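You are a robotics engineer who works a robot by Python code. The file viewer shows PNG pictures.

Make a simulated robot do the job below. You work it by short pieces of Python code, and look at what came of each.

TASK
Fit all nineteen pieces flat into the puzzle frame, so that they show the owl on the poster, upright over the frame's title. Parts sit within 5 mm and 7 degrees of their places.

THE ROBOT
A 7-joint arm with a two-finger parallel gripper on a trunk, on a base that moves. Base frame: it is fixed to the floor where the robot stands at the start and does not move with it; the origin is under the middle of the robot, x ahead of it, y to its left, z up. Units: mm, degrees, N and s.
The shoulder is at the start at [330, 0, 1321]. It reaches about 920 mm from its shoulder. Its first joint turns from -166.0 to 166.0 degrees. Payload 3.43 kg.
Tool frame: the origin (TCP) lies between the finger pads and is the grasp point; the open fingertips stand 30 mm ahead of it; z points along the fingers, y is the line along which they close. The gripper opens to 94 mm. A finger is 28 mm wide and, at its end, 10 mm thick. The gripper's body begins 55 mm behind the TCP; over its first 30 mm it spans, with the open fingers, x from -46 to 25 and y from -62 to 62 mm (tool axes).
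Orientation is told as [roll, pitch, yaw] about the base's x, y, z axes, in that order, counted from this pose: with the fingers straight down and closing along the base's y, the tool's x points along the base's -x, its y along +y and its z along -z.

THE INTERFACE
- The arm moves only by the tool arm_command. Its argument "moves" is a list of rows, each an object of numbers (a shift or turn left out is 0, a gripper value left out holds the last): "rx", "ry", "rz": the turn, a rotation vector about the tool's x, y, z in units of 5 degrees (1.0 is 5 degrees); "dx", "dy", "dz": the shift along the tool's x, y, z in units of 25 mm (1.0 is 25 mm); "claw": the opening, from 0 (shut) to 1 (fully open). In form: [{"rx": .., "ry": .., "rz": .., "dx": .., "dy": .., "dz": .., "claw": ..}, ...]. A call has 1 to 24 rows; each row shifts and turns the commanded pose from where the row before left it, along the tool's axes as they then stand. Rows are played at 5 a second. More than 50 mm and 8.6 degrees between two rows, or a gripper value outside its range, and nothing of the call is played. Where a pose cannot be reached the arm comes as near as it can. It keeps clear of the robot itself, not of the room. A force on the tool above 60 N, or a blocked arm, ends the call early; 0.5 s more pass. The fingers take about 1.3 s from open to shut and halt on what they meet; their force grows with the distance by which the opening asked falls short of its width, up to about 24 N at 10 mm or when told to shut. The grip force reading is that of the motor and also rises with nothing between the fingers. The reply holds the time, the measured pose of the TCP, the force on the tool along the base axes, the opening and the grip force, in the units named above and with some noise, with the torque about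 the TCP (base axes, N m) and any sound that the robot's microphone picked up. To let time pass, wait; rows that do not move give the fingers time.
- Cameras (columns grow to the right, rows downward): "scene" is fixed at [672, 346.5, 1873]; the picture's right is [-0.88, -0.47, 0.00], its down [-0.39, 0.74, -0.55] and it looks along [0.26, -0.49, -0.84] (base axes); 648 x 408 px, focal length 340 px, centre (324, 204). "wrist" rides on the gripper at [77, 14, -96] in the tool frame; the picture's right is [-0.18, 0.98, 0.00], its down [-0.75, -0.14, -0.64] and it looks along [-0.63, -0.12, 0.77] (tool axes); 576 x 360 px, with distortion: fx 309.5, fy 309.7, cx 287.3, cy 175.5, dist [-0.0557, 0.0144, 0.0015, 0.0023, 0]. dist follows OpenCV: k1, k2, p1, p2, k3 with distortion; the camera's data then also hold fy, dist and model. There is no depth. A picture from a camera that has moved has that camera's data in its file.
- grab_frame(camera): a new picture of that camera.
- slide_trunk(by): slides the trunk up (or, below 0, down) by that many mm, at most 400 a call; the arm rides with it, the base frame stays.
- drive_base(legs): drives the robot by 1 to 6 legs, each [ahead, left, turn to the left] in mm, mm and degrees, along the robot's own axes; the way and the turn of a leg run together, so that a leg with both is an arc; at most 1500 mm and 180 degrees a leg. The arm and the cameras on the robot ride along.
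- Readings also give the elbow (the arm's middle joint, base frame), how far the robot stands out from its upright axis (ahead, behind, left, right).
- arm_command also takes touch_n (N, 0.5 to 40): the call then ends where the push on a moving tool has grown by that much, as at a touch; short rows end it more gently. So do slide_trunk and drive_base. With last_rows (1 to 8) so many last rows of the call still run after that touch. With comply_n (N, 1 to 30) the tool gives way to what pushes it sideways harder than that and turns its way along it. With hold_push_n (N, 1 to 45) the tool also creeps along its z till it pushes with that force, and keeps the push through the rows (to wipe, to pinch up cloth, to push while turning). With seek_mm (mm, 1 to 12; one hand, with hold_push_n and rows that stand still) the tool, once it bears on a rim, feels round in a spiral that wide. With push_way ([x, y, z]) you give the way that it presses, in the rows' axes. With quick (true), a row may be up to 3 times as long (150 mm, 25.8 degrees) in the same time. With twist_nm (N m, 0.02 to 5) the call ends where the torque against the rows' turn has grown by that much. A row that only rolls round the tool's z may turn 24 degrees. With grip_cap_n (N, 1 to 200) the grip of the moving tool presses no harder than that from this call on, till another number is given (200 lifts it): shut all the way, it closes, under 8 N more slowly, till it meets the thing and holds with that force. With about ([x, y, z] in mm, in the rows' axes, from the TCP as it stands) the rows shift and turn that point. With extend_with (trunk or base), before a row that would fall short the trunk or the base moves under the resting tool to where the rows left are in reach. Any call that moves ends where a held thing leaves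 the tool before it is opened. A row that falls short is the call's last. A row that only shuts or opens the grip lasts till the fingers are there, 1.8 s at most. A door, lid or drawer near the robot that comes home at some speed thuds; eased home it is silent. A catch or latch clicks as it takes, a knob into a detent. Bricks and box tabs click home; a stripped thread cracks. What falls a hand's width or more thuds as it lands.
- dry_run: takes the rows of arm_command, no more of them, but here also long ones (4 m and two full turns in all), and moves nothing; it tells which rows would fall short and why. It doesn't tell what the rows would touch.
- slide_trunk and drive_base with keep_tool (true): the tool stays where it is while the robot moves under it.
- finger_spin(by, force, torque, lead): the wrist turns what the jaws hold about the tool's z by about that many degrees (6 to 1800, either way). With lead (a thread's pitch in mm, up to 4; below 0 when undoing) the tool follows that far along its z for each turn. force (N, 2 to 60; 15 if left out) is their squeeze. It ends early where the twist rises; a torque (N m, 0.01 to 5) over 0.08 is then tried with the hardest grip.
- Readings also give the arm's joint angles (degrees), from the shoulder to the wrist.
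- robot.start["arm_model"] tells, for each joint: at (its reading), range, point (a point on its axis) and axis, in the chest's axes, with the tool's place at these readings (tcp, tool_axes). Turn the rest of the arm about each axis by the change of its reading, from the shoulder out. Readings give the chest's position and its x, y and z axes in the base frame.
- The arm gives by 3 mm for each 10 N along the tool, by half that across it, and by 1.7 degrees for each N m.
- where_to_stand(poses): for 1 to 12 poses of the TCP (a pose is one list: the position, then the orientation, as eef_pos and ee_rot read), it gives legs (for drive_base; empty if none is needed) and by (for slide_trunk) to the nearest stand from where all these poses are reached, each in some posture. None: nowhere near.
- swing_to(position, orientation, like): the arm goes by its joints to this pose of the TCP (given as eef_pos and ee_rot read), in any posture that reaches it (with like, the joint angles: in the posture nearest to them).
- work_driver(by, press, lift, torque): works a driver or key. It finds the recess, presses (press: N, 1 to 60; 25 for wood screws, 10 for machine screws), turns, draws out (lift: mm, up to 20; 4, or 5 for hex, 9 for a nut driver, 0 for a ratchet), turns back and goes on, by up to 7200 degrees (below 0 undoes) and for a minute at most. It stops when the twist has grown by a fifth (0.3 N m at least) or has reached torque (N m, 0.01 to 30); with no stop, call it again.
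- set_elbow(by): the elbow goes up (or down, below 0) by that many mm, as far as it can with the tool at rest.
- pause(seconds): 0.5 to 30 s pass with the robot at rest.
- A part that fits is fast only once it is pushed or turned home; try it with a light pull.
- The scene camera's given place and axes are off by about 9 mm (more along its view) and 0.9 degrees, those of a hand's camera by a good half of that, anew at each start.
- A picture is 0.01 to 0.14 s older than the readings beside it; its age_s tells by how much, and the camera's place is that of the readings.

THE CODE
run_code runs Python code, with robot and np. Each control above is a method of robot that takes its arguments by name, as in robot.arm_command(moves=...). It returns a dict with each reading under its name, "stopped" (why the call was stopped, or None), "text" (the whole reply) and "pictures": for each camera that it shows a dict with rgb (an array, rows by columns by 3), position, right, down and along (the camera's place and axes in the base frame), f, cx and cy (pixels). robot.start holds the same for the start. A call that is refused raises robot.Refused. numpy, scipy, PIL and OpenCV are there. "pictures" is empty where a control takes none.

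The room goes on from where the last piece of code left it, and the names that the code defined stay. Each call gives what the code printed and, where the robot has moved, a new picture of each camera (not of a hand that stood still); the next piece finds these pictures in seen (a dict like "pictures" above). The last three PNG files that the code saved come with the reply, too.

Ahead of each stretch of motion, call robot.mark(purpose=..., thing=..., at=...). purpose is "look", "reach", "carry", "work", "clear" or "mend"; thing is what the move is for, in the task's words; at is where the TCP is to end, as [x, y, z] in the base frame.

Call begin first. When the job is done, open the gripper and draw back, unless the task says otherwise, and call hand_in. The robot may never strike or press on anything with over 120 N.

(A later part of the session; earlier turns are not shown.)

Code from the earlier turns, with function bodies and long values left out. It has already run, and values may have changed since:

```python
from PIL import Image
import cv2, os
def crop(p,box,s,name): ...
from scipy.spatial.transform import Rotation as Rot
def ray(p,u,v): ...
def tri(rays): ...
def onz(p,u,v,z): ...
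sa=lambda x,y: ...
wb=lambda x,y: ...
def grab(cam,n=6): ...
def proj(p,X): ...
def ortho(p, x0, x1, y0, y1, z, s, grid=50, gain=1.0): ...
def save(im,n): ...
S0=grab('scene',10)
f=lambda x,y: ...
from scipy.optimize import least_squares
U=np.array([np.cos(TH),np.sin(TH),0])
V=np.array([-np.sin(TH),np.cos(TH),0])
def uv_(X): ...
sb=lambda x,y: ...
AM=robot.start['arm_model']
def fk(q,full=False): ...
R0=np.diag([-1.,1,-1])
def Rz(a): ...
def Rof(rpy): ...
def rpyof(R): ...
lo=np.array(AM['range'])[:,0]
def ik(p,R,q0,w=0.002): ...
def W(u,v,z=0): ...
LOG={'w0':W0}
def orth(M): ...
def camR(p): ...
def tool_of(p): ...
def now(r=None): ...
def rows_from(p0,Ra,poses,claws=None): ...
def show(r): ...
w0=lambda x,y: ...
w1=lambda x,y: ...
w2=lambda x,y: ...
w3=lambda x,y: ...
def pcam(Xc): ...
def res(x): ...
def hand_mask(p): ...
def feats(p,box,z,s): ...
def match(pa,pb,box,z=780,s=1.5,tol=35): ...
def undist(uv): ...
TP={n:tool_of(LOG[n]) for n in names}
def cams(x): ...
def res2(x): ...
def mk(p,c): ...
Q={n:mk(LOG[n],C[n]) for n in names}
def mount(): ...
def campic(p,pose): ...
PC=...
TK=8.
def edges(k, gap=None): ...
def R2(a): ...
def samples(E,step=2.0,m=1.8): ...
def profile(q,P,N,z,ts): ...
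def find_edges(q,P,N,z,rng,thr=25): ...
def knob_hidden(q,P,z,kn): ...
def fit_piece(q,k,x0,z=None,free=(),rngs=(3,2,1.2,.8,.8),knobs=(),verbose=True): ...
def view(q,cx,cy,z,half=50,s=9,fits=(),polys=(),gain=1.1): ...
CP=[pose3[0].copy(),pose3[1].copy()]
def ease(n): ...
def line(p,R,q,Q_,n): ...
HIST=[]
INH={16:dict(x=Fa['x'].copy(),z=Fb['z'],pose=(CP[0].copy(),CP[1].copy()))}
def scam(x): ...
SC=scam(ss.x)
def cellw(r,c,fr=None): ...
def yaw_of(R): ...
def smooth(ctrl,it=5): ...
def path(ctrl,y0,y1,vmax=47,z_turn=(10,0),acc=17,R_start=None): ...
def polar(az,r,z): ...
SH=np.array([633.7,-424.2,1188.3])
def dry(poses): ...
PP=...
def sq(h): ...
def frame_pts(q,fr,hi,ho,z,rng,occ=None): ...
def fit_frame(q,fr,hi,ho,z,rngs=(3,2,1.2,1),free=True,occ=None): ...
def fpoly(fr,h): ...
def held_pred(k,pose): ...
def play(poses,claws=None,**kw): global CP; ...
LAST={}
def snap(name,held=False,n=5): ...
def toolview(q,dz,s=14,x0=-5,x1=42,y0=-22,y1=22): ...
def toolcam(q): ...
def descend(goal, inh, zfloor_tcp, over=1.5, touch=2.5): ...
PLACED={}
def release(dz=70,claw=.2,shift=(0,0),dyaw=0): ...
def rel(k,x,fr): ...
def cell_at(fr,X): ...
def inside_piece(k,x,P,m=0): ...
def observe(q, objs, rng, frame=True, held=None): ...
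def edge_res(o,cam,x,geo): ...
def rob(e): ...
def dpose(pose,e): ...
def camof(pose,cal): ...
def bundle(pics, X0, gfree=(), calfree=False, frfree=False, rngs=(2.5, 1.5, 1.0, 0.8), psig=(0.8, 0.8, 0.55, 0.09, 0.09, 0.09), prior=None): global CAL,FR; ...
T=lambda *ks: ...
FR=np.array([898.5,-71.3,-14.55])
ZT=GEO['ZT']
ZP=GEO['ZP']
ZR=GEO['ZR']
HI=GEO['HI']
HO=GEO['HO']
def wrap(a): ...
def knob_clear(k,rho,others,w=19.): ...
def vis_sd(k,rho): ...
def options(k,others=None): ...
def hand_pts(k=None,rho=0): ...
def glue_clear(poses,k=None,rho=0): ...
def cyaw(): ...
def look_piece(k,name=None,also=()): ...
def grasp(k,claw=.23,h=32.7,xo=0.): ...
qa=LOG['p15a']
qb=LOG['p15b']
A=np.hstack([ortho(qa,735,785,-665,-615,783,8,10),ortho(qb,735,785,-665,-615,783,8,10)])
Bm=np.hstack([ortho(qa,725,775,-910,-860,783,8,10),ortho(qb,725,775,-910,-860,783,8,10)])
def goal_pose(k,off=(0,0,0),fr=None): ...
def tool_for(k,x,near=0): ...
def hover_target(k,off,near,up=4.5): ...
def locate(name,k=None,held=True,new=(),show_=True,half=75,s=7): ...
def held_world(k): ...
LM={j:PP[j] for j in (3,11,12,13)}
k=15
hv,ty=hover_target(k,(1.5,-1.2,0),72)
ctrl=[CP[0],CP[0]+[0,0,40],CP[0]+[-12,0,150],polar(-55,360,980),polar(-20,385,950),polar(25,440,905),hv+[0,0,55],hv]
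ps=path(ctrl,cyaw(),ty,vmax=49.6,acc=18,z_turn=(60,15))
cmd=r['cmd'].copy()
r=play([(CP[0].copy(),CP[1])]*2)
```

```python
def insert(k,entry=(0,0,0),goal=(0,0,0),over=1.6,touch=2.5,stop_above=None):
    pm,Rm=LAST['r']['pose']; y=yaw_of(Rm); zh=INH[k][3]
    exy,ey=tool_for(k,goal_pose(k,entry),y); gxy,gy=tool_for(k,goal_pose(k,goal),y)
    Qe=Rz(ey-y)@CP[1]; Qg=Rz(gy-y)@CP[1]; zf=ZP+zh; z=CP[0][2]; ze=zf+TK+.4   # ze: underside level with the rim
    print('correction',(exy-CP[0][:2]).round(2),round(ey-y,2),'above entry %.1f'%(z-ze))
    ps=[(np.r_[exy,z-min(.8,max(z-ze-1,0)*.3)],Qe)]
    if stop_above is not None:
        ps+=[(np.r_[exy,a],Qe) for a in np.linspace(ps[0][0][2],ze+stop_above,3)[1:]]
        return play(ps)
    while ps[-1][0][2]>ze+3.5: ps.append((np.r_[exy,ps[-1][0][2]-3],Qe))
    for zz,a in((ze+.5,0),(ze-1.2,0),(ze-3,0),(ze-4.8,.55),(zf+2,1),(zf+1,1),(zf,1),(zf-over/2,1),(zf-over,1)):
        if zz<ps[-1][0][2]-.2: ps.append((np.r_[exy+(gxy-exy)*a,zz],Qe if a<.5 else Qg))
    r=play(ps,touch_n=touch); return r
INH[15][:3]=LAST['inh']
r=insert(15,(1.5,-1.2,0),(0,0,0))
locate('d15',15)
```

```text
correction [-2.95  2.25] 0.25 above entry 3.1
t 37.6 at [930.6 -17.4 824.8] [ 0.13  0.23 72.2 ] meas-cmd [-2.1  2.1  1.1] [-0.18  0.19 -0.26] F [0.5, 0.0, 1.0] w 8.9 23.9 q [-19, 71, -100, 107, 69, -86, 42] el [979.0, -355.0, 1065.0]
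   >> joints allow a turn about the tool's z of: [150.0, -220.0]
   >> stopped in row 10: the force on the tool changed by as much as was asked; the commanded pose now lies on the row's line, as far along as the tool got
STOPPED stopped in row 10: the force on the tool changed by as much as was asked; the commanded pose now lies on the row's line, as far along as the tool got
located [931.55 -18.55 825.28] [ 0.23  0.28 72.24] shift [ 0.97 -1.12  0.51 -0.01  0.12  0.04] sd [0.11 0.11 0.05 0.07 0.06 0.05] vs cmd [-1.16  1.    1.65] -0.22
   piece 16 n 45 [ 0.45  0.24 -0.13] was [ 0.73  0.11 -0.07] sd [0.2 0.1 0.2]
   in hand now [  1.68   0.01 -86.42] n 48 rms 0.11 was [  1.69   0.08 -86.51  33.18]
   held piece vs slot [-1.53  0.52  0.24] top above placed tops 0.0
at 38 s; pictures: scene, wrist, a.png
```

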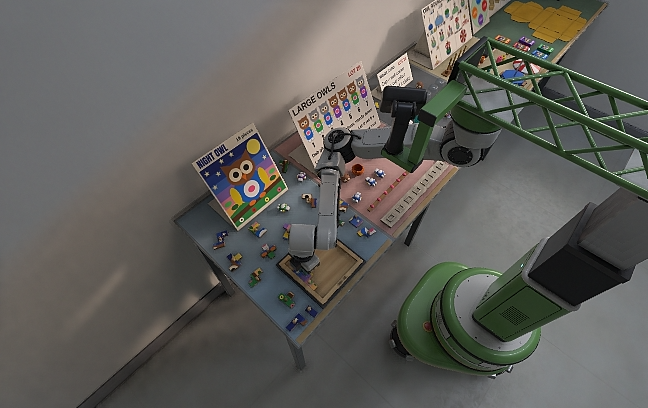

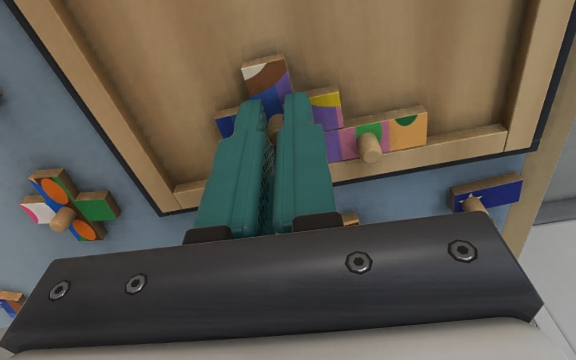

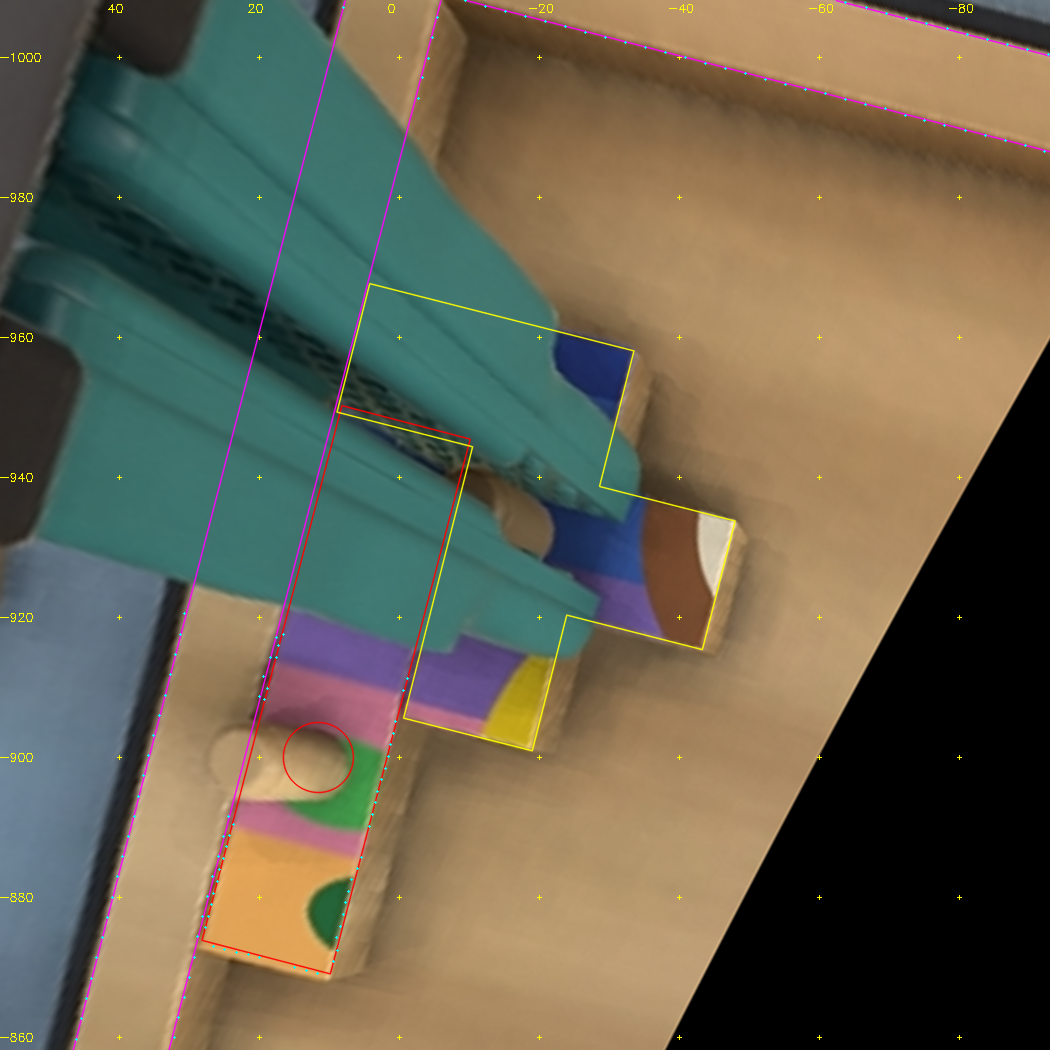

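```python
nm=['p16a','p16b','f1','h16','d16','v16','p15a','p15b','h15x','h15','d15']
prev=None
for n,h in zip(nm,HIST):
    r_=h[2]; A=np.array(r_['chest axes']).T; pf=np.array(r_['chest position'])+A@fk(r_['joint angles'])[0]
    print(n,r_['time'],'chest',r_['chest position'],np.round(Rot.from_matrix(orth(A)).as_euler('xyz',degrees=True),2),'rob',r_['robot x, y, heading'],'tr',r_['trunk travel left (down, up)'][0],'q',r_['joint angles'],'fk-meas',(pf-r_['pose'][0]).round(1),'meas-cmd',(r_['pose'][0]-h[0]).round(1))
```

```text
p16a 8.7 chest [633.7, -424.3, 1188.3] [  0.     0.01 -13.57] rob [315.1, -348.3, -13.5] tr -386.0 q [121.4, 78.3, -109.3, 128.6, 68.9, -82.9, 11.0] fk-meas [0.7 1.1 0.4] meas-cmd [-0.3 -2.1 -1.5]
p16b 10.6 chest [633.7, -424.3, 1188.3] [  0.     0.01 -13.57] rob [315.1, -348.3, -13.5] tr -386.0 q [121.5, 76.4, -111.9, 127.4, 65.5, -81.5, 10.8] fk-meas [1.2 0.9 0.2] meas-cmd [-0.7 -2.1 -0.7]
f1 16.4 chest [634.2, -423.9, 1192.5] [ -0.01   0.01 -13.57] rob [315.1, -348.3, -13.5] tr -386.0 q [-20.5, 72.6, -93.2, 123.2, 74.0, -96.9, 139.1] fk-meas [ 0.3  0.2 -0.3] meas-cmd [ 2.6 -1.8 -1.6]
h16 17.8 chest [632.7, -423.4, 1190.1] [ -0.01   0.01 -13.58] rob [315.1, -348.3, -13.5] tr -386.0 q [-23.7, 70.1, -96.9, 107.1, 69.1, -89.8, 128.4] fk-meas [-1.2  0.7 -0.7] meas-cmd [-0.5 -1.1 -0.7]
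d16 20.3 chest [632.6, -423.4, 1190.1] [ -0.01   0.01 -13.57] rob [315.1, -348.3, -13.5] tr -385.0 q [-24.3, 69.0, -97.6, 105.4, 67.8, -88.9, 127.7] fk-meas [-0.9  0.5  0.7] meas-cmd [-0.5  1.2  1.7]
v16 22.7 chest [633.7, -423.3, 1191.1] [ -0.01   0.01 -13.57] rob [315.1, -348.3, -13.5] tr -385.0 q [-24.5, 73.9, -91.2, 109.3, 74.4, -94.4, 129.7] fk-meas [0.8 2.1 1.1] meas-cmd [-0.3  0.8  0.4]
p15a 27.7 chest [632.6, -422.6, 1188.4] [  0.     0.01 -13.58] rob [315.0, -348.3, -13.5] tr -385.0 q [118.2, 75.8, -111.3, 136.7, 64.8, -86.5, 15.9] fk-meas [-1.   1.2 -0.1] meas-cmd [-0.8 -0.8  1. ]
p15b 29.4 chest [632.6, -422.6, 1188.4] [  0.     0.01 -13.57] rob [315.1, -348.3, -13.5] tr -385.0 q [118.3, 74.0, -114.5, 135.2, 61.3, -85.1, 15.1] fk-meas [-1.6  1.2  0. ] meas-cmd [-0.1  0.3  0.9]
h15x 34.7 chest [632.9, -423.9, 1190.9] [ -0.01   0.01 -13.57] rob [315.1, -348.3, -13.5] tr -385.0 q [-17.7, 72.4, -99.6, 108.1, 70.6, -86.8, 42.5] fk-meas [ 0.1 -0.1 -0.7] meas-cmd [ 2.5 -1.4 -1.3]
h15 35.1 chest [632.9, -423.9, 1190.9] [ -0.01   0.01 -13.57] rob [315.1, -348.3, -13.5] tr -385.0 q [-17.6, 72.4, -99.6, 108.2, 70.7, -86.8, 42.6] fk-meas [-0.1 -0.5 -0.8] meas-cmd [-0.7  0.5  0.6]
d15 37.6 chest [632.8, -423.9, 1190.9] [ -0.01   0.01 -13.57] rob [315.1, -348.3, -13.5] tr -387.0 q [-18.7, 71.4, -100.4, 107.1, 69.4, -86.1, 42.4] fk-meas [ 0.2 -0.2  0. ] meas-cmd [-2.1  2.1  1.1]
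at 38 s; pictures: none, as the robot has not moved
```

```python
def release(k,slide=None,dz=70,claw=.2,shift=(0,0),dyaw=0):
    p=CP[0].copy(); Q_=CP[1]; ps=[]; cl=[]
    if slide is not None:
        d=np.r_[R2(FR[2])@np.array(slide[:2]),0]; Q2=Rz(slide[2])@Q_
        for a in(.4,.8,1,1): ps.append((p+d*a+[0,0,.2],Rz(slide[2]*a)@Q_)); cl.append(0)
        p=ps[-1][0]; Q_=Q2
    e=p+[shift[0],shift[1],dz]
    robot.mark(purpose='clear',thing='puzzle piece just placed',at=list(e))
    up=[(p,Q_),(p+[0,0,5],Q_),(p+[0,0,18],Q_),(p+[shift[0]*.5,shift[1]*.5,18+(dz-18)*.65],Rz(dyaw/2)@Q_),(e,Rz(dyaw)@Q_)]
    x=held_world(k)
    if slide is not None: x=x+np.r_[d[:2],slide[2]]
    r=play(ps+up,cl+[claw]*len(up)); PLACED[k]=x; return r
r=release(15,slide=(1.5,-.5,-.2))
locate('v15',15,held=False,new=(15,16))
```

```text
t 40.7 at [934.4 -16.3 895.8] [ 0.16  0.21 72.18] meas-cmd [1.5 3.1 0.3] [-0.15  0.21 -0.07] F [-0.2, 0.9, -0.6] w 18.9 0.0 q [-18, 76, -94, 111, 76, -91, 44] el [989.0, -354.0, 1105.0]
   >> joints allow a turn about the tool's z of: [130.0, -210.0]
located [934.03 -17.44 895.7 ] [ 0.23  0.29 72.16] shift [-0.39 -1.16 -0.1  -0.05  0.09 -0.03] sd [0.2  0.19 0.09 0.08 0.07 0.05] vs cmd [1.14 1.97 0.21] -0.1
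   piece 16 n 75 [-0.83  0.1  -0.26] was [ 0.45  0.24 -0.13] sd [0.12 0.11 0.29]
   piece 15 n 103 [ 0.84 -0.07  0.34] was [-0.03  0.02  0.04] sd [0.09 0.1  0.18]
at 41 s; pictures: scene, wrist, a.png
```

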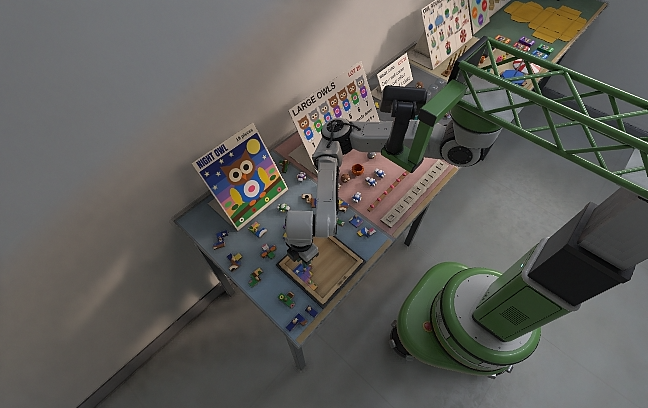

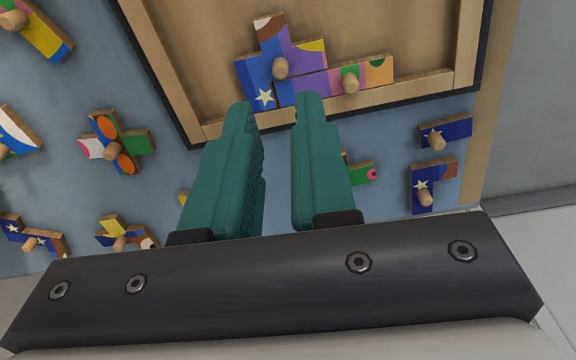

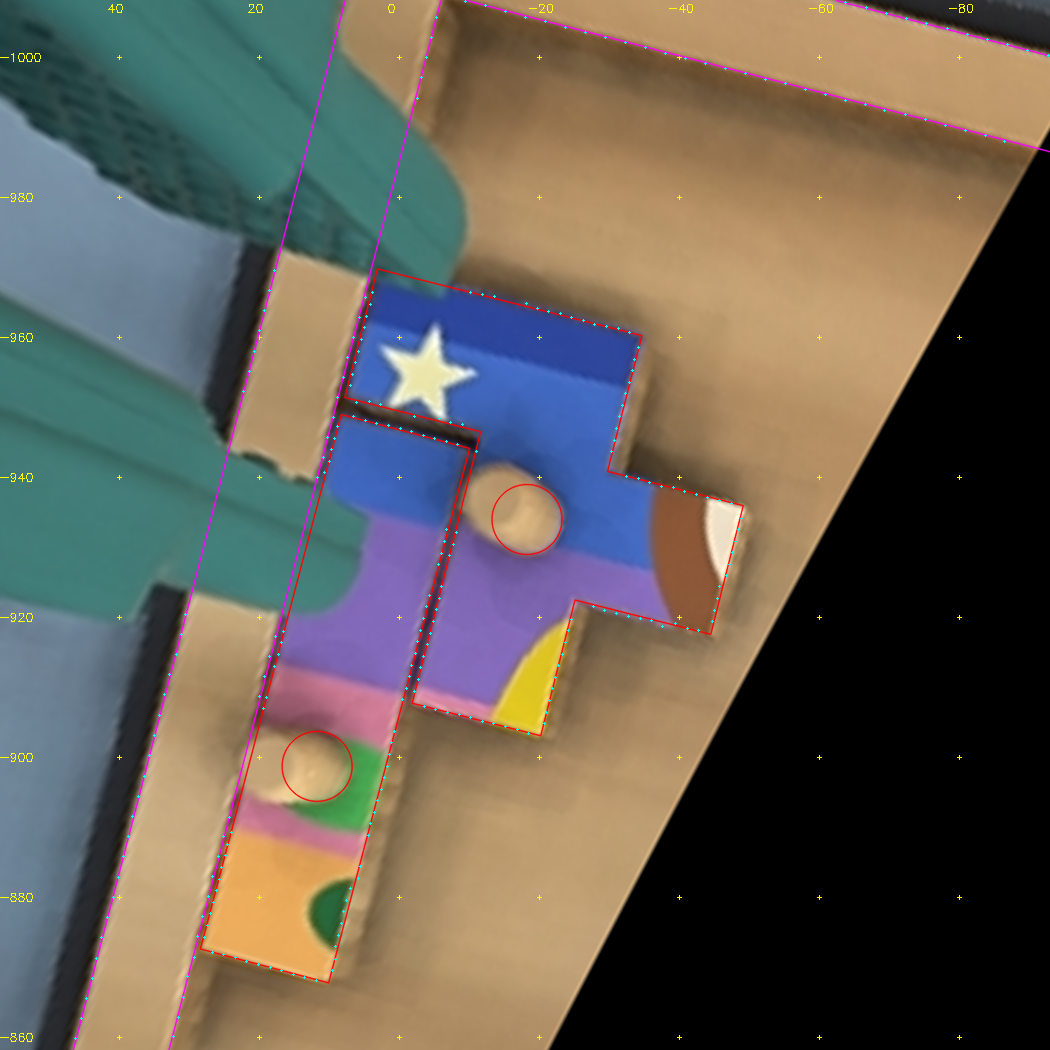

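```python
# keep the commanded pose by dead reckoning from here on
CP[0]=CP[0]-np.array([1.14,1.97,.21])+[.35,-.27,0]; CP[1]=Rot.from_euler('xyz',[-.15,.04,-.15],degrees=True).as_matrix()@CP[1]
def play(poses,claws=None,**kw):
    global CP
    for i in range(0,len(poses),24):
        ch=poses[i:i+24]; rows=rows_from(CP[0],CP[1],ch,None if claws is None else claws[i:i+24])
        r=robot.arm_command(moves=rows,**kw); CP=[np.array(ch[-1][0],float),ch[-1][1]]
        pc,Rc=now(r); pm=(pc+np.array(r['eef_pos']))/2; Rm=orth(Rc+Rof(r['ee_rot']))
        r['pose']=(pm,Rm); dR=np.degrees(Rot.from_matrix(Rm@CP[1].T).as_rotvec())
        print('t',r['time'],'at',pm.round(1),rpyof(Rm).round(2),'meas-cmd',(pm-CP[0]).round(1),dR.round(2),'F',r['contact_force'],'w',r['gripper_width'],r['gripper_force'],'q',r['joint angles'],'el',np.round(r['elbow']).tolist())
        known=('time','eef_pos','ee_rot','contact_force','torque','gripper_width','gripper_force','joint angles','elbow','trunk travel','robot x','stands out','chest','stopped in row')
        for l in r['text'].split('\n'):
            if not l.startswith(known): print('   >>',l)
        HIST.append((CP[0].copy(),CP[1].copy(),{k:v for k,v in r.items() if k!='pictures'},pc,Rc))
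        if r['stopped']:
            print('STOPPED',r['stopped'][:90],'(of %d)'%len(ch))
            import re; m=re.search(r'row (\d+)',r['stopped']); j=int(m.group(1))-1 if m else len(ch)-1
            Pz=[x[0] for x in ch[:j+1]]; best=min(range(max(0,j-3),j+1),key=lambda a:np.linalg.norm(Pz[a]-pm))
            CP=[np.r_[ch[best][0][:2],pm[2]],ch[best][1]]; break
    r['cmd']=CP[0].copy(); LAST['r']=r
    return r
def poster_geom(bl,br,tl,tr,z=779.):
    A=onz(SC,*bl,z);B=onz(SC,*br,z); e=(B-A)/np.linalg.norm(B-A); n=np.array([-e[1],e[0],0])
    def res(q):
        d=n*q[0]+np.array([0,0,q[1]]); return np.r_[proj(SC,A+d)-tl,proj(SC,B+d)-tr]
    r=least_squares(res,[80,250]); d=n*r.x[0]+np.array([0,0,r.x[1]])
    print('uv',uv_(A),uv_(B),uv_(A+d),uv_(B+d),r.fun.round(1)); return A,B,d
PO=[poster_geom(f(475,1045),f(932,667),f(62,437),f(612,68)),poster_geom(sa(714,345),sb(185,550),sa(578,40),sb(97,275)),poster_geom(sb(201,460),sb(331,352),sb(166,331),sb(301,237))]
print('big card right edge', uv_(tri([ray(Q['w1'],*w1(655,591)),ray(Q['w2'],*w2(697,261))])[0]),uv_(onz(Q['w2'],*w2(697,261),779)))
print('small card',uv_(onz(Q['w2'],*w2(560,347),779)),uv_(onz(Q['w2'],*w2(576,413),779)), uv_(onz(Q['w2'],*w2(703,397),779)))
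print('18',uv_(np.r_[PP[18][:2],0]),'9',uv_(np.r_[PP[9][:2],0]))
crop(Q['w1'],(250,60,450,240),6,'a.png')
q=LOG['v15']; fits=[]
for k in (6,5,4,1,0,7):
    F=fit_piece(q,k,PP[k],z=ZT,rngs=(5,4,3,2,1.2,.8)); fits.append((k,F))
save(view(q,1170,0,ZT,140,4,fits,gain=1.4),'b.png')
```

```text
uv [1210.  260.  779.] [1207.   -2.  779.] [1356.  259. 1045.] [1353.   -4. 1045.] [-0.5  0.5  0.3 -0.3]
uv [1159. -131.  779.] [1160. -563.  779.] [1306. -130. 1040.] [1307. -563. 1040.] [-0.4  2.4 -0.  -2.3]
uv [1231. -688.  779.] [1231. -940.  779.] [1300. -688.  900.] [1300. -940.  900.] [-0.4  1.3  0.3 -1.2]
big card right edge [1147. -550.  788.] [1153. -548.  779.]
small card [1233. -692.  779.] [1332. -692.  779.] [1331. -550.  779.]
18 [1252. -620.    0.] 9 [1311.  -91.    0.]
piece 6 [1085.56  -22.69  -24.02] z 787.0 gap 0.52 rms 0.16 n 72/91 sd [0.08 0.06 0.15]
piece 5 [877.83 146.65 -12.59] z 787.0 gap 0.52 rms 0.14 n 38/45 sd [0.12 0.14 0.4 ]
piece 4 [856.6   89.84  80.99] z 787.0 gap 0.52 rms 0.15 n 36/45 sd [0.08 0.09 0.34]
piece 1 [1172.47   64.05  -16.94] z 787.0 gap 0.52 rms 0.13 n 29/36 sd [0.19 0.13 0.55]
piece 0 [1271.02   17.78 -145.55] z 787.0 gap 0.52 rms 0.28 n 7/18 sd [0.24 0.23 0.8 ]
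piece 7 [1184.05  -70.69 -100.22] z 787.0 gap 0.52 rms 0.15 n 14/17 sd [0.19 0.22 0.65]
at 41 s; pictures: a.png, b.png
```

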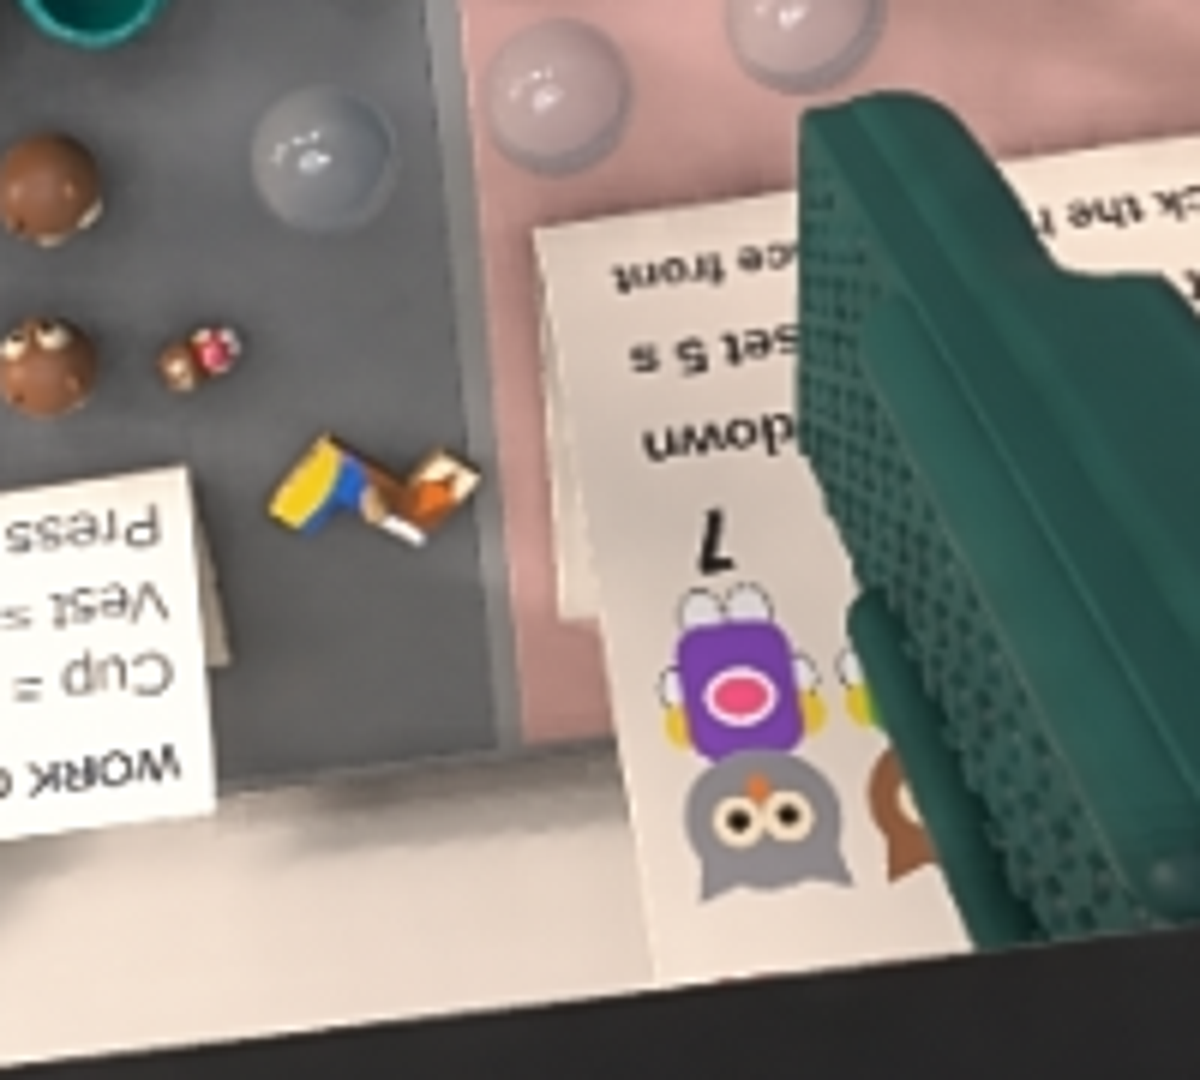

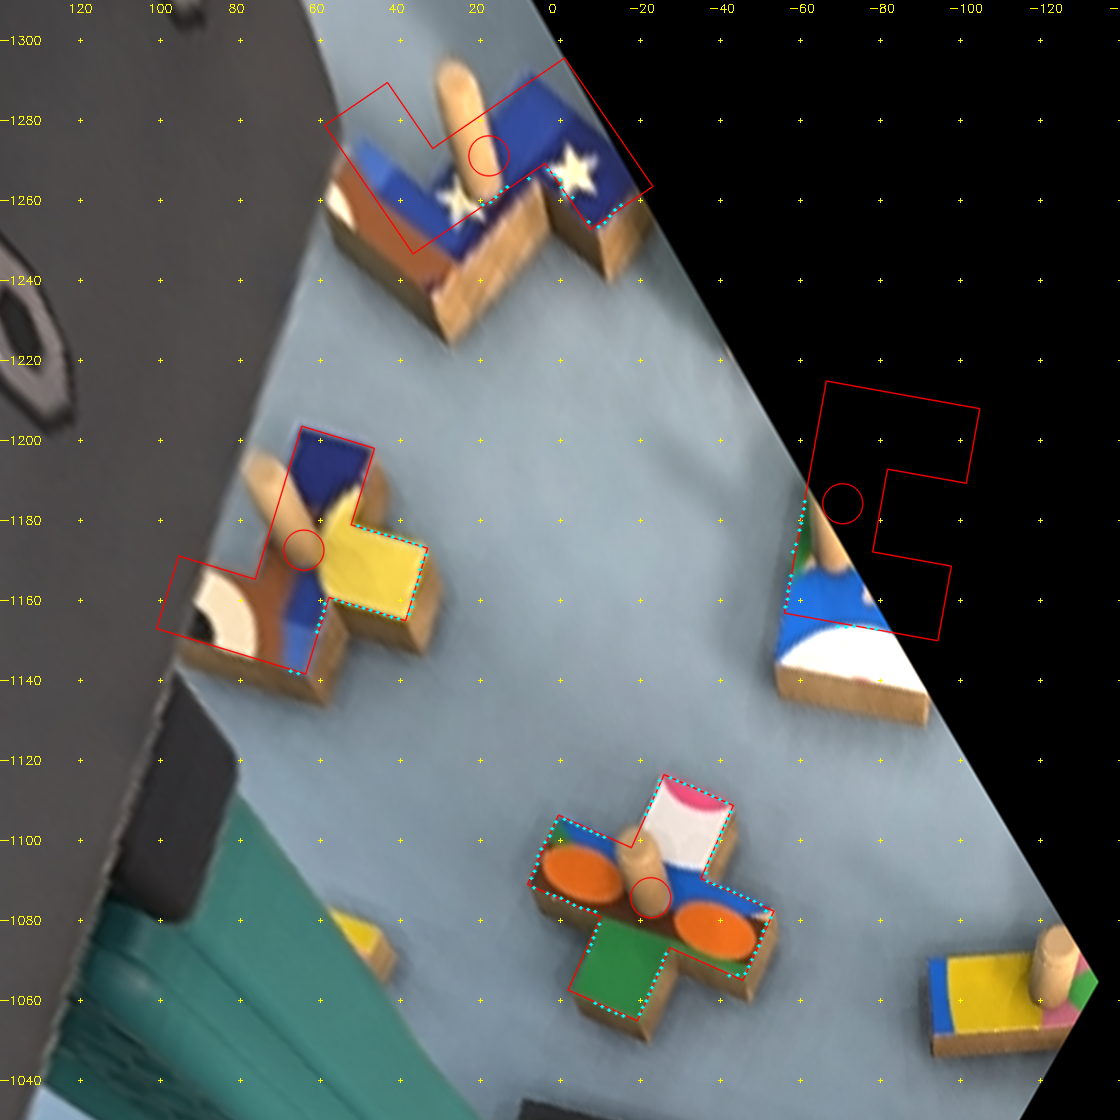

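```python
PP[0]=(1266,17,-133); PP[7]=(1172,-68,-100); PP[9]=(1248,-403,-152)
for k,F in fits:
    if k in (6,5,4,1): PP[k]=tuple(F['x'])
def arm_frames(qj,chest,A):
    T=np.eye(4); out=[]
    for i in range(7):
        a=np.array(AM['axis'][i]);a/=np.linalg.norm(a);p=np.array(AM['point'][i])
        out.append((chest+A@(T[:3,:3]@p+T[:3,3]),A@T[:3,:3]@a))
        R=Rot.from_rotvec(a*np.radians(qj[i]-AM['at'][i])).as_matrix(); M=np.eye(4);M[:3,:3]=R;M[:3,3]=p-R@p; T=T@M
    return out
def draw_model(pic,pose,fr,box,s,gain=1.8):
    im=np.array(Image.fromarray(np.clip(pic['rgb']*gain,0,255).astype(np.uint8)).crop(box).resize(((box[2]-box[0])*s,(box[3]-box[1])*s),Image.BICUBIC)); raw=im.copy()
    def pl(X,col,closed=True):
        uv=(proj(SC,np.array(X))+.5-box[:2])*s; cv2.polylines(im,[uv.astype(np.int32)],closed,col,1,cv2.LINE_AA)
    p,R=pose; tw=lambda X:p+np.array(X,float)@R.T
    for z in(-55,-85): pl(tw([(-46,-62,z),(25,-62,z),(25,62,z),(-46,62,z)]),(255,0,0))
    th=np.linspace(0,2*np.pi,30)
    for z in(-115,-145): pl(tw(np.c_[45*np.cos(th),45*np.sin(th),th*0+z]),(255,255,0))
    pl(tw([(0,0,30),(0,0,-205)]),(0,255,0),False); c=mount()[0]; pl(tw([c,c+mount()[1][:,2]*20]),(0,255,255),False); pl(tw([c,c-mount()[1][:,2]*30]),(255,0,255),False)
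    w,a=fr[5]; e1=np.array([0,0,1.]); e2=np.cross(a,e1)
    for t in(-50,0,50,100): pl(w+a*t*np.sign((fr[4][0]-w)@a)+50*(np.outer(np.cos(th),e1)+np.outer(np.sin(th),e2)),(0,200,255))
    pl([f_[0] for f_ in fr[1:6]],(255,128,0),False)
    return np.hstack([raw,im])
fr0=arm_frames(robot.start['joint angles'],np.array(robot.start['chest position']),np.eye(3))
save(draw_model(S0,TP['w0'],fr0,(490,30,630,180),6),'a.png')
Sn=grab('scene',8); r_=HIST[-1][2]; fr1=arm_frames(r_['joint angles'],np.array(r_['chest position']),np.array(r_['chest axes']).T)
save(draw_model(Sn,LAST['r']['pose'],fr1,(260,110,380,280),6,1.5),'b.png')
crop(dict(rgb=np.clip(S0['rgb']*2,0,255)),(255,130,325,200),14,'c.png')
```

```text
at 41 s; pictures: a.png, b.png, c.png
```

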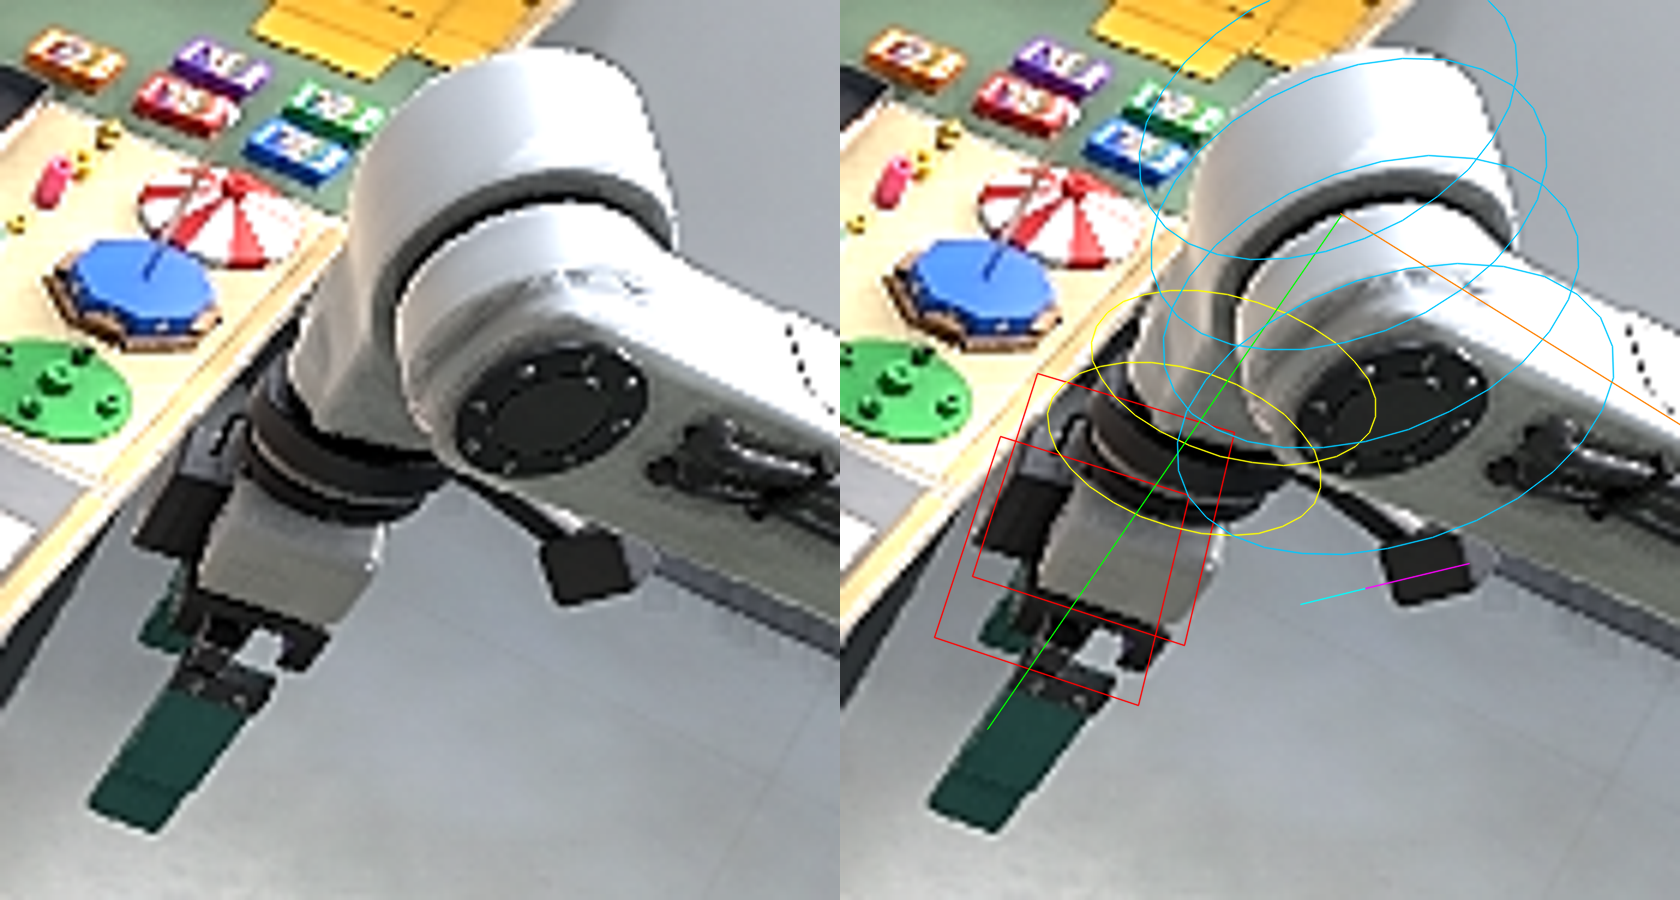

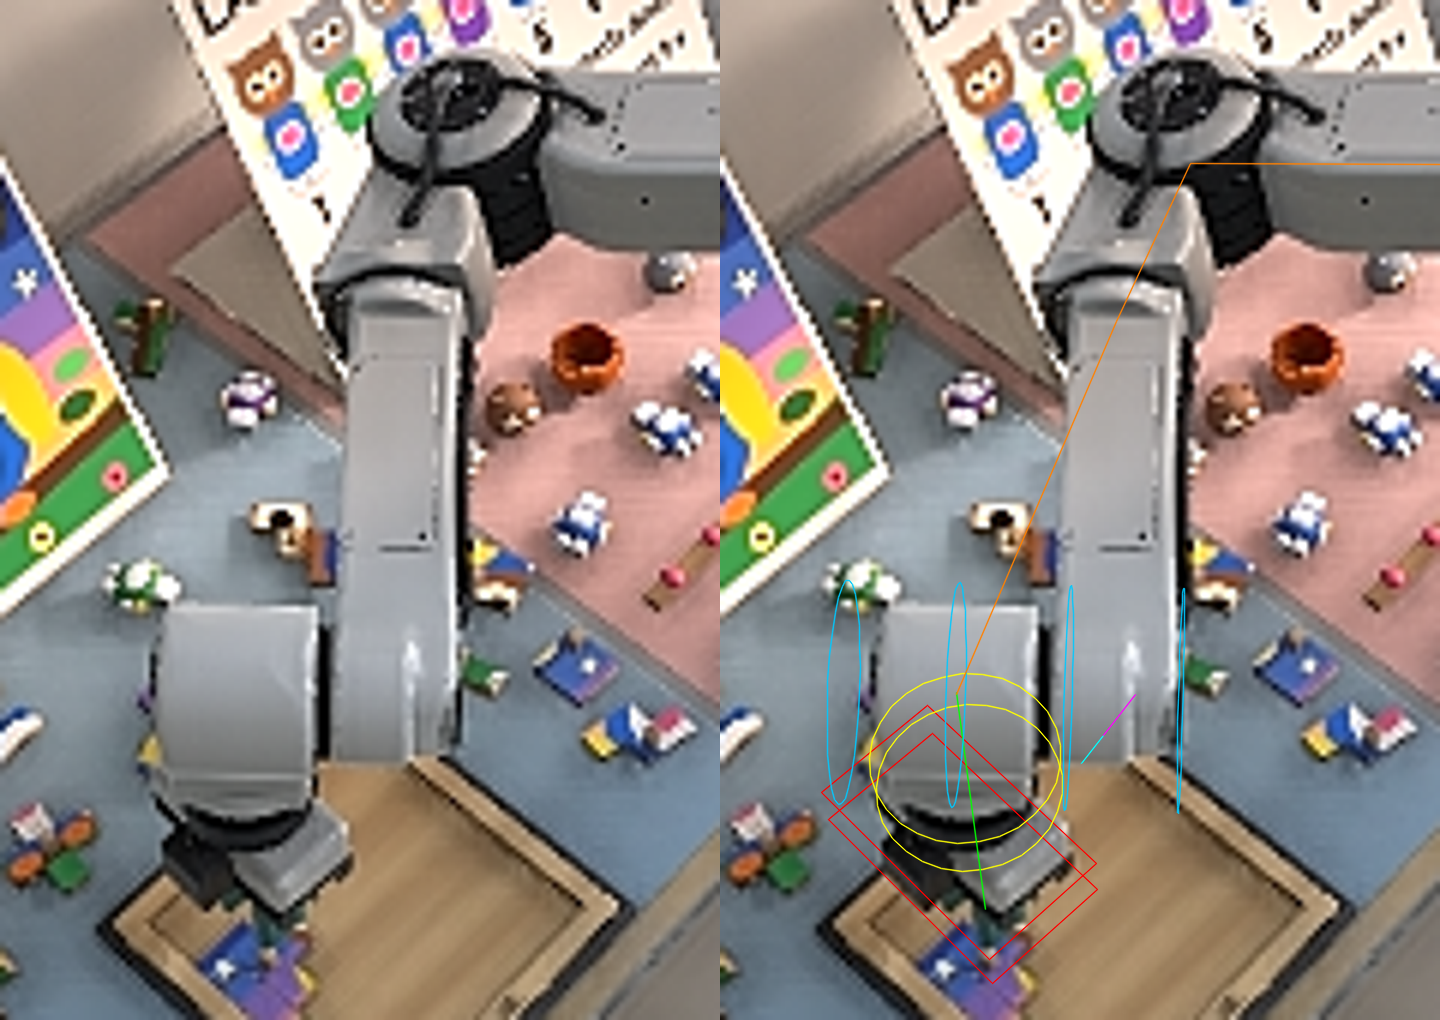

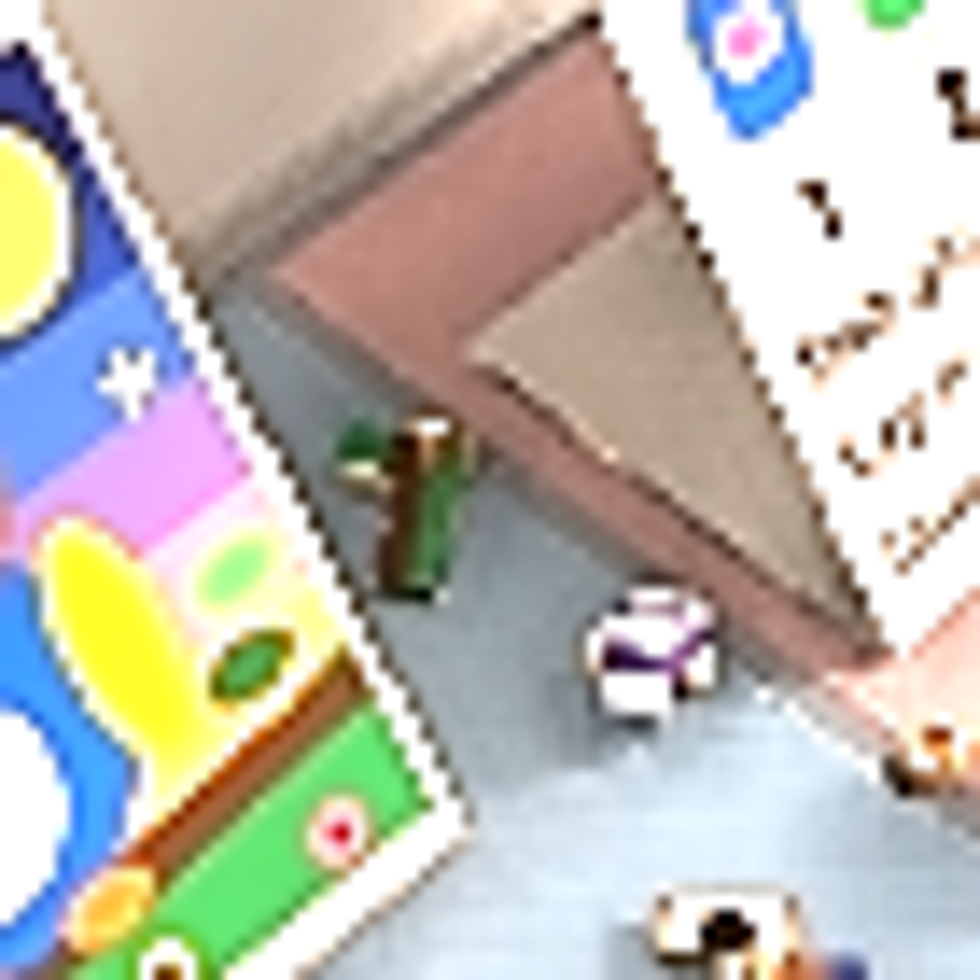

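```python
qq=toolcam(LOG['h16'])
for uv in [(28,271),(52,257),(486,211),(543,303),(5,350),(0,338)]:
    o,d=ray(qq,*uv); X=o+d*((-25)-o[0])/d[0]; print(uv,'on x=25 plane: y %.0f z %.0f'%(X[1],-X[2]))
def boxpts(x0,x1,y0,y1,z0,z1,s=9):
    g=[np.linspace(a,b,max(2,int(np.ceil((b-a)/s))+1)) for a,b in((x0,x1),(y0,y1),(z0,z1))]; X=np.stack(np.meshgrid(*g,indexing='ij'),-1)
    m=np.zeros(X.shape[:3],bool); m[[0,-1]]=1;m[:,[0,-1]]=1;m[:,:,[0,-1]]=1; return X[m]
th=np.linspace(0,2*np.pi,28,endpoint=False)
def hand_model(rail=56):
    return np.vstack([boxpts(-14,14,-22,22,13,30),boxpts(-15,15,-30,30,-55,13),boxpts(-25,25,-rail,rail,-85,-55),boxpts(-52,-25,-25,25,-125,-55),boxpts(-27,27,-50,50,-125,-85),
       boxpts(64,104,0,36,-125,-82),boxpts(30,80,0,28,-140,-105)]+[np.c_[42*np.cos(th),42*np.sin(th),th*0+z] for z in np.arange(-200,-114,10)])
HM=hand_model()
def arm_pts(qj,chest,A):
    fr=arm_frames(qj,chest,A); w,a=fr[5]; a=a*np.sign((fr[4][0]-w)@a); f=fr[4][1]; e2=np.cross(a,f); ring=np.outer(np.cos(th),f)+np.outer(np.sin(th),e2)
    P=[w+a*t+43*ring for t in np.linspace(-37,37,7)]+[w+a*t+41*ring for t in np.linspace(42,101,7)]
    for s_ in np.linspace(20,240,10): P.append(np.array([w-f*s_+a*t+e2*h for t in np.linspace(35,105,5) for h in(-42,0,42)]))
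    e,ea=fr[3]; e1=np.cross(ea,f);e1/=np.linalg.norm(e1); ring=np.outer(np.cos(th),e1)+np.outer(np.sin(th),np.cross(ea,e1)); P+=[e+ea*t+60*ring for t in(-70,0,70)]
    return np.vstack(P)
CARDS=[(1208,779,1355,1046,-3,260),(1154,779,1302,1041,-549,-130),(1232,779,1300,901,-940,-692)]
def card_dist(X):
    u=X@U;v=X@V;z=X[:,2]; out=[]
    for u0,z0,u1,z1,v0,v1 in CARDS:
        L=np.hypot(u1-u0,z1-z0); e=np.array([u1-u0,z1-z0])/L; s_=(u-u0)*e[0]+(z-z0)*e[1]; n=-(u-u0)*e[1]+(z-z0)*e[0]
        ds=np.maximum(np.maximum(-s_,s_-L),0); dv=np.maximum(v0-v,v-v1); dn=np.maximum(np.maximum(n,-5-n),0)
        d=np.sqrt(ds**2+np.maximum(dv,0)**2+dn**2); out.append(np.where((ds==0)&(dn<6)&(dv<0),np.maximum(dv,-30),d).min())
    out.append((1445-u).min()); return np.array(out)
ACH=Rz(-13.57)
def Ry_(a): return Rot.from_euler('y',a,degrees=True).as_matrix()
def Rx_(a): return Rot.from_euler('x',a,degrees=True).as_matrix()
def ik2(p,R,q0,ez=None,chest=None,A=None):
    chest=SH if chest is None else chest; A=ACH if A is None else A
    pl=A.T@(p-chest); Rl=A.T@R
    def res(q):
        a,B,pts=fk(q,True); return np.r_[a-pl,Rot.from_matrix(B@Rl.T).as_rotvec()*300,0.002*(q-q0),0 if ez is None else .02*(pts[3][2]+chest[2]-ez)]
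    r=least_squares(res,np.clip(q0,lo+1,hi_-1),bounds=(lo,hi_),max_nfev=30); return r.x,np.linalg.norm(r.fun[:6])
hi_=np.array(AM['range'])[:,1]
def grip_pose(knob,yaw,ty,tx=0,up=0):
    R=Rof([0,0,yaw])@Ry_(ty)@Rx_(tx); tip=np.r_[knob[:2],ZT+2.5+14*abs(np.sin(np.radians(ty)))+up]; return tip-R[:,2]*30,R
print('tilt sign: wrist shift for ty=+10 at yaw 0',(-(Rof([0,0,0])@Ry_(10))[:,2]*235).round())
q18=np.array([50,70,-100,70,70,-85,0.])
for yaw in (-14,16,46,76,106,136,166):
    o=[]
    for ty in(-20,-10,0,10,20):
        p,R=grip_pose(np.array(PP[18]),yaw,ty); q0=q18.copy(); q0[6]=-(yaw+14); qj,e=ik2(p,R,q0,1090)
        o.append('%d: h%.0f a%.0f%s q7 %.0f'%(ty,card_dist(p+HM@R.T).min(),card_dist(arm_pts(qj,SH,ACH)).min(),'!' if e>1 else '',qj[6]))
    print(yaw,' | '.join(o))
```

```text
(28, 271) on x=25 plane: y -50 z -59
(52, 257) on x=25 plane: y -46 z -56
(486, 211) on x=25 plane: y 46 z -56
(543, 303) on x=25 plane: y 46 z -74
(5, 350) on x=25 plane: y -42 z -76
(0, 338) on x=25 plane: y -45 z -73
tilt sign: wrist shift for ty=+10 at yaw 0 [ 41.  -0. 231.]
-14 -20: h15 a70 q7 16 | -10: h15 a40 q7 11 | 0: h15 a-30 q7 7 | 10: h16 a-30 q7 -1 | 20: h16 a-30! q7 -12
16 -20: h24 a65 q7 -27 | -10: h19 a36 q7 -24 | 0: h14 a-30 q7 -23 | 10: h9 a-30 q7 -25 | 20: h0 a-30 q7 -29
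46 -20: h-1 a51 q7 -68 | -10: h11 a20 q7 -60 | 0: h13 a-30 q7 -53 | 10: h-4 a-30 q7 -48 | 20: h-30 a-30 q7 -45
76 -20: h5 a40 q7 -109 | -10: h26 a8 q7 -94 | 0: h19 a-30 q7 -83 | 10: h-8 a-30 q7 -74 | 20: h-30 a-30 q7 -66
106 -20: h-30 a15! q7 -140 | -10: h-30 a0 q7 -127 | 0: h-22 a-30 q7 -113 | 10: h-8 a15 q7 -103 | 20: h-28 a22 q7 -92
136 -20: h8 a-22! q7 -166 | -10: h3 a-19 q7 -156 | 0: h2 a-30 q7 -143 | 10: h3 a31 q7 -134 | 20: h-9 a53 q7 -124
166 -20: h16 a-30! q7 -172 | -10: h16 a-30! q7 -172 | 0: h15 a-16! q7 -172 | 10: h15 a40 q7 -169 | 20: h15 a70 q7 -164
at 41 s; pictures: none, as the robot has not moved
```

```python
HM=hand_model(50)
out=[]
q9=np.array([20,70,-100,70,70,-85,0.])
print(uv_(onz(Q['w0'],*wb(84,674),779)),uv_(onz(SC,*sa(714,345),779)),uv_(onz(Q['w0'],*wb(328,733),779)),uv_(onz(SC,*f(932,667),779)))
for yaw in range(-180,180,10):
    for ty in range(-40,41,5):
        for tx in (-10,-5,0,5,10):
            p,R=grip_pose(np.array(PP[9]),yaw,ty,tx); d=card_dist(p+HM[::2]@R.T).min()
            if d>3: out.append((d,yaw,ty,tx))
out.sort(reverse=True); print(len(out))
for tx0 in (0,5,10):
    print('tx',tx0); n=0
    for d,yaw,ty,tx in out:
        if abs(tx)!=tx0: continue
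        p,R=grip_pose(np.array(PP[9]),yaw,ty,tx); q0=q9.copy(); q0[6]=wrap(20-yaw); qj,e=ik2(p,R,q0,1090)
        a=card_dist(arm_pts(qj,SH,ACH)).min()
        if a>0 and e<1:
            print('  yaw %d ty %d tx %d hand %.0f arm %.0f'%(yaw,ty,tx,d,a),qj.round()); n+=1
        if n>=8: break
for yaw in (150,156,161,166):
    for ty in(10,13,16):
        p,R=grip_pose(np.array(PP[18]),yaw,ty); q0=q18.copy(); q0[6]=-(yaw+14); qj,e=ik2(p,R,q0,1090)
        print(yaw,ty,card_dist(p+HM@R.T).round(),card_dist(arm_pts(qj,SH,ACH)).round(),round(e),qj.round())
```

```text
[1158. -130.  779.] [1159. -131.  779.] [1210.   60.  779.] [1207.   -2.  779.]
773
tx 0
  yaw -20 ty 15 tx 0 hand 34 arm 7 [  7.  74. -89.  53.  89. -91.  52.]
  yaw -10 ty 10 tx 0 hand 25 arm 9 [ 11.  75. -92.  62.  85. -88.  49.]
  yaw 0 ty 10 tx 0 hand 23 arm 15 [ 10.  75. -92.  62.  84. -89.  39.]
  yaw -130 ty -5 tx 0 hand 21 arm 14 [ 12.  63. -77.  71.  60. -97. 172.]
  yaw -140 ty -5 tx 0 hand 21 arm 11 [   4.   53.  -54.   67.   41. -107.  172.]
  yaw -20 ty 10 tx 0 hand 20 arm 5 [ 12.  75. -92.  63.  86. -87.  58.]
  yaw -120 ty -5 tx 0 hand 19 arm 16 [ 14.  75. -96.  74.  76. -85. 168.]
  yaw -150 ty -5 tx 0 hand 18 arm 7 [  -6.   49.  -32.   63.   24. -111.  172.]
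tx 5
  yaw -30 ty 10 tx 5 hand 30 arm 12 [  9.  75. -92.  60.  85. -89.  67.]
  yaw -20 ty 10 tx 5 hand 25 arm 8 [  8.  75. -92.  60.  84. -90.  58.]
  yaw -120 ty -5 tx 5 hand 24 arm 19 [ 11.  69. -84.  67.  71. -93. 162.]
  yaw -110 ty -5 tx 5 hand 23 arm 19 [ 12.  75. -95.  68.  80. -87. 154.]
  yaw -10 ty 5 tx 5 hand 23 arm 18 [ 12.  75. -95.  69.  79. -87.  55.]
  yaw -10 ty 10 tx 5 hand 23 arm 6 [  8.  75. -93.  60.  82. -91.  49.]
  yaw -30 ty 5 tx 5 hand 22 arm 17 [ 12.  75. -94.  68.  81. -87.  73.]
  yaw 130 ty -10 tx -5 hand 22 arm 2 [ 11.  75. -92.  62.  87. -87. -93.]
tx 10
  yaw -110 ty -5 tx 10 hand 31 arm 8 [  8.  75. -92.  60.  84. -90. 149.]
  yaw -120 ty -5 tx 10 hand 30 arm 12 [  9.  75. -92.  60.  85. -89. 158.]
  yaw 110 ty -5 tx -10 hand 29 arm 13 [  9.  75. -92.  60.  85. -89. -73.]
  yaw 110 ty -10 tx -10 hand 28 arm 4 [  9.  75. -90.  56.  89. -89. -77.]
  yaw 100 ty 0 tx -10 hand 28 arm 11 [  9.  75. -93.  62.  83. -89. -60.]
  yaw 90 ty 0 tx -10 hand 28 arm 15 [ 10.  75. -93.  62.  84. -88. -51.]
  yaw 120 ty -10 tx -10 hand 28 arm 8 [  7.  75. -90.  54.  88. -91. -87.]
  yaw 120 ty -5 tx -10 hand 26 arm 9 [  8.  75. -92.  60.  84. -90. -82.]
150 10 [558.  10.  26. 113.] [507.  36. 116. 182.] 0 [  70.   76.  -99.   80.   72.  -70. -150.]
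150 13 [556.   9.  30. 120.] [506.  44. 123. 193.] 0 [  72.   76. -101.   83.   70.  -67. -148.]
150 16 [555.   8.  34. 127.] [505.  53. 129. 203.] 0 [  74.   76. -102.   86.   67.  -64. -145.]
156 10 [561.  14.  31. 111.] [511.  38. 115. 183.] 0 [  70.   75.  -99.   80.   73.  -70. -157.]
156 13 [561.  13.  34. 118.] [511.  47. 121. 194.] 0 [  72.   76. -100.   83.   71.  -67. -155.]
156 16 [560.  13.  37. 125.] [511.  55. 128. 205.] 0 [  74.   76. -102.   86.   69.  -63. -153.]
161 10 [564.  17.  35. 110.] [515.  39. 114. 184.] 0 [  70.   75.  -98.   79.   74.  -70. -163.]
161 13 [564.  17.  37. 117.] [516.  49. 120. 195.] 0 [  72.   76. -100.   82.   72.  -66. -161.]
161 16 [564.  16.  40. 124.] [517.  57. 126. 207.] 0 [  74.   76. -101.   85.   71.  -63. -159.]
166 10 [567.  21.  32. 110.] [518.  40. 112. 184.] 0 [  70.   75.  -98.   78.   75.  -70. -169.]
166 13 [567.  21.  36. 117.] [520.  50. 118. 196.] 0 [  72.   76.  -99.   81.   74.  -66. -167.]
166 16 [567.  21.  39. 124.] [522.  59. 124. 207.] 0 [  74.   76. -101.   84.   73.  -63. -166.]
at 41 s; pictures: none, as the robot has not moved
```

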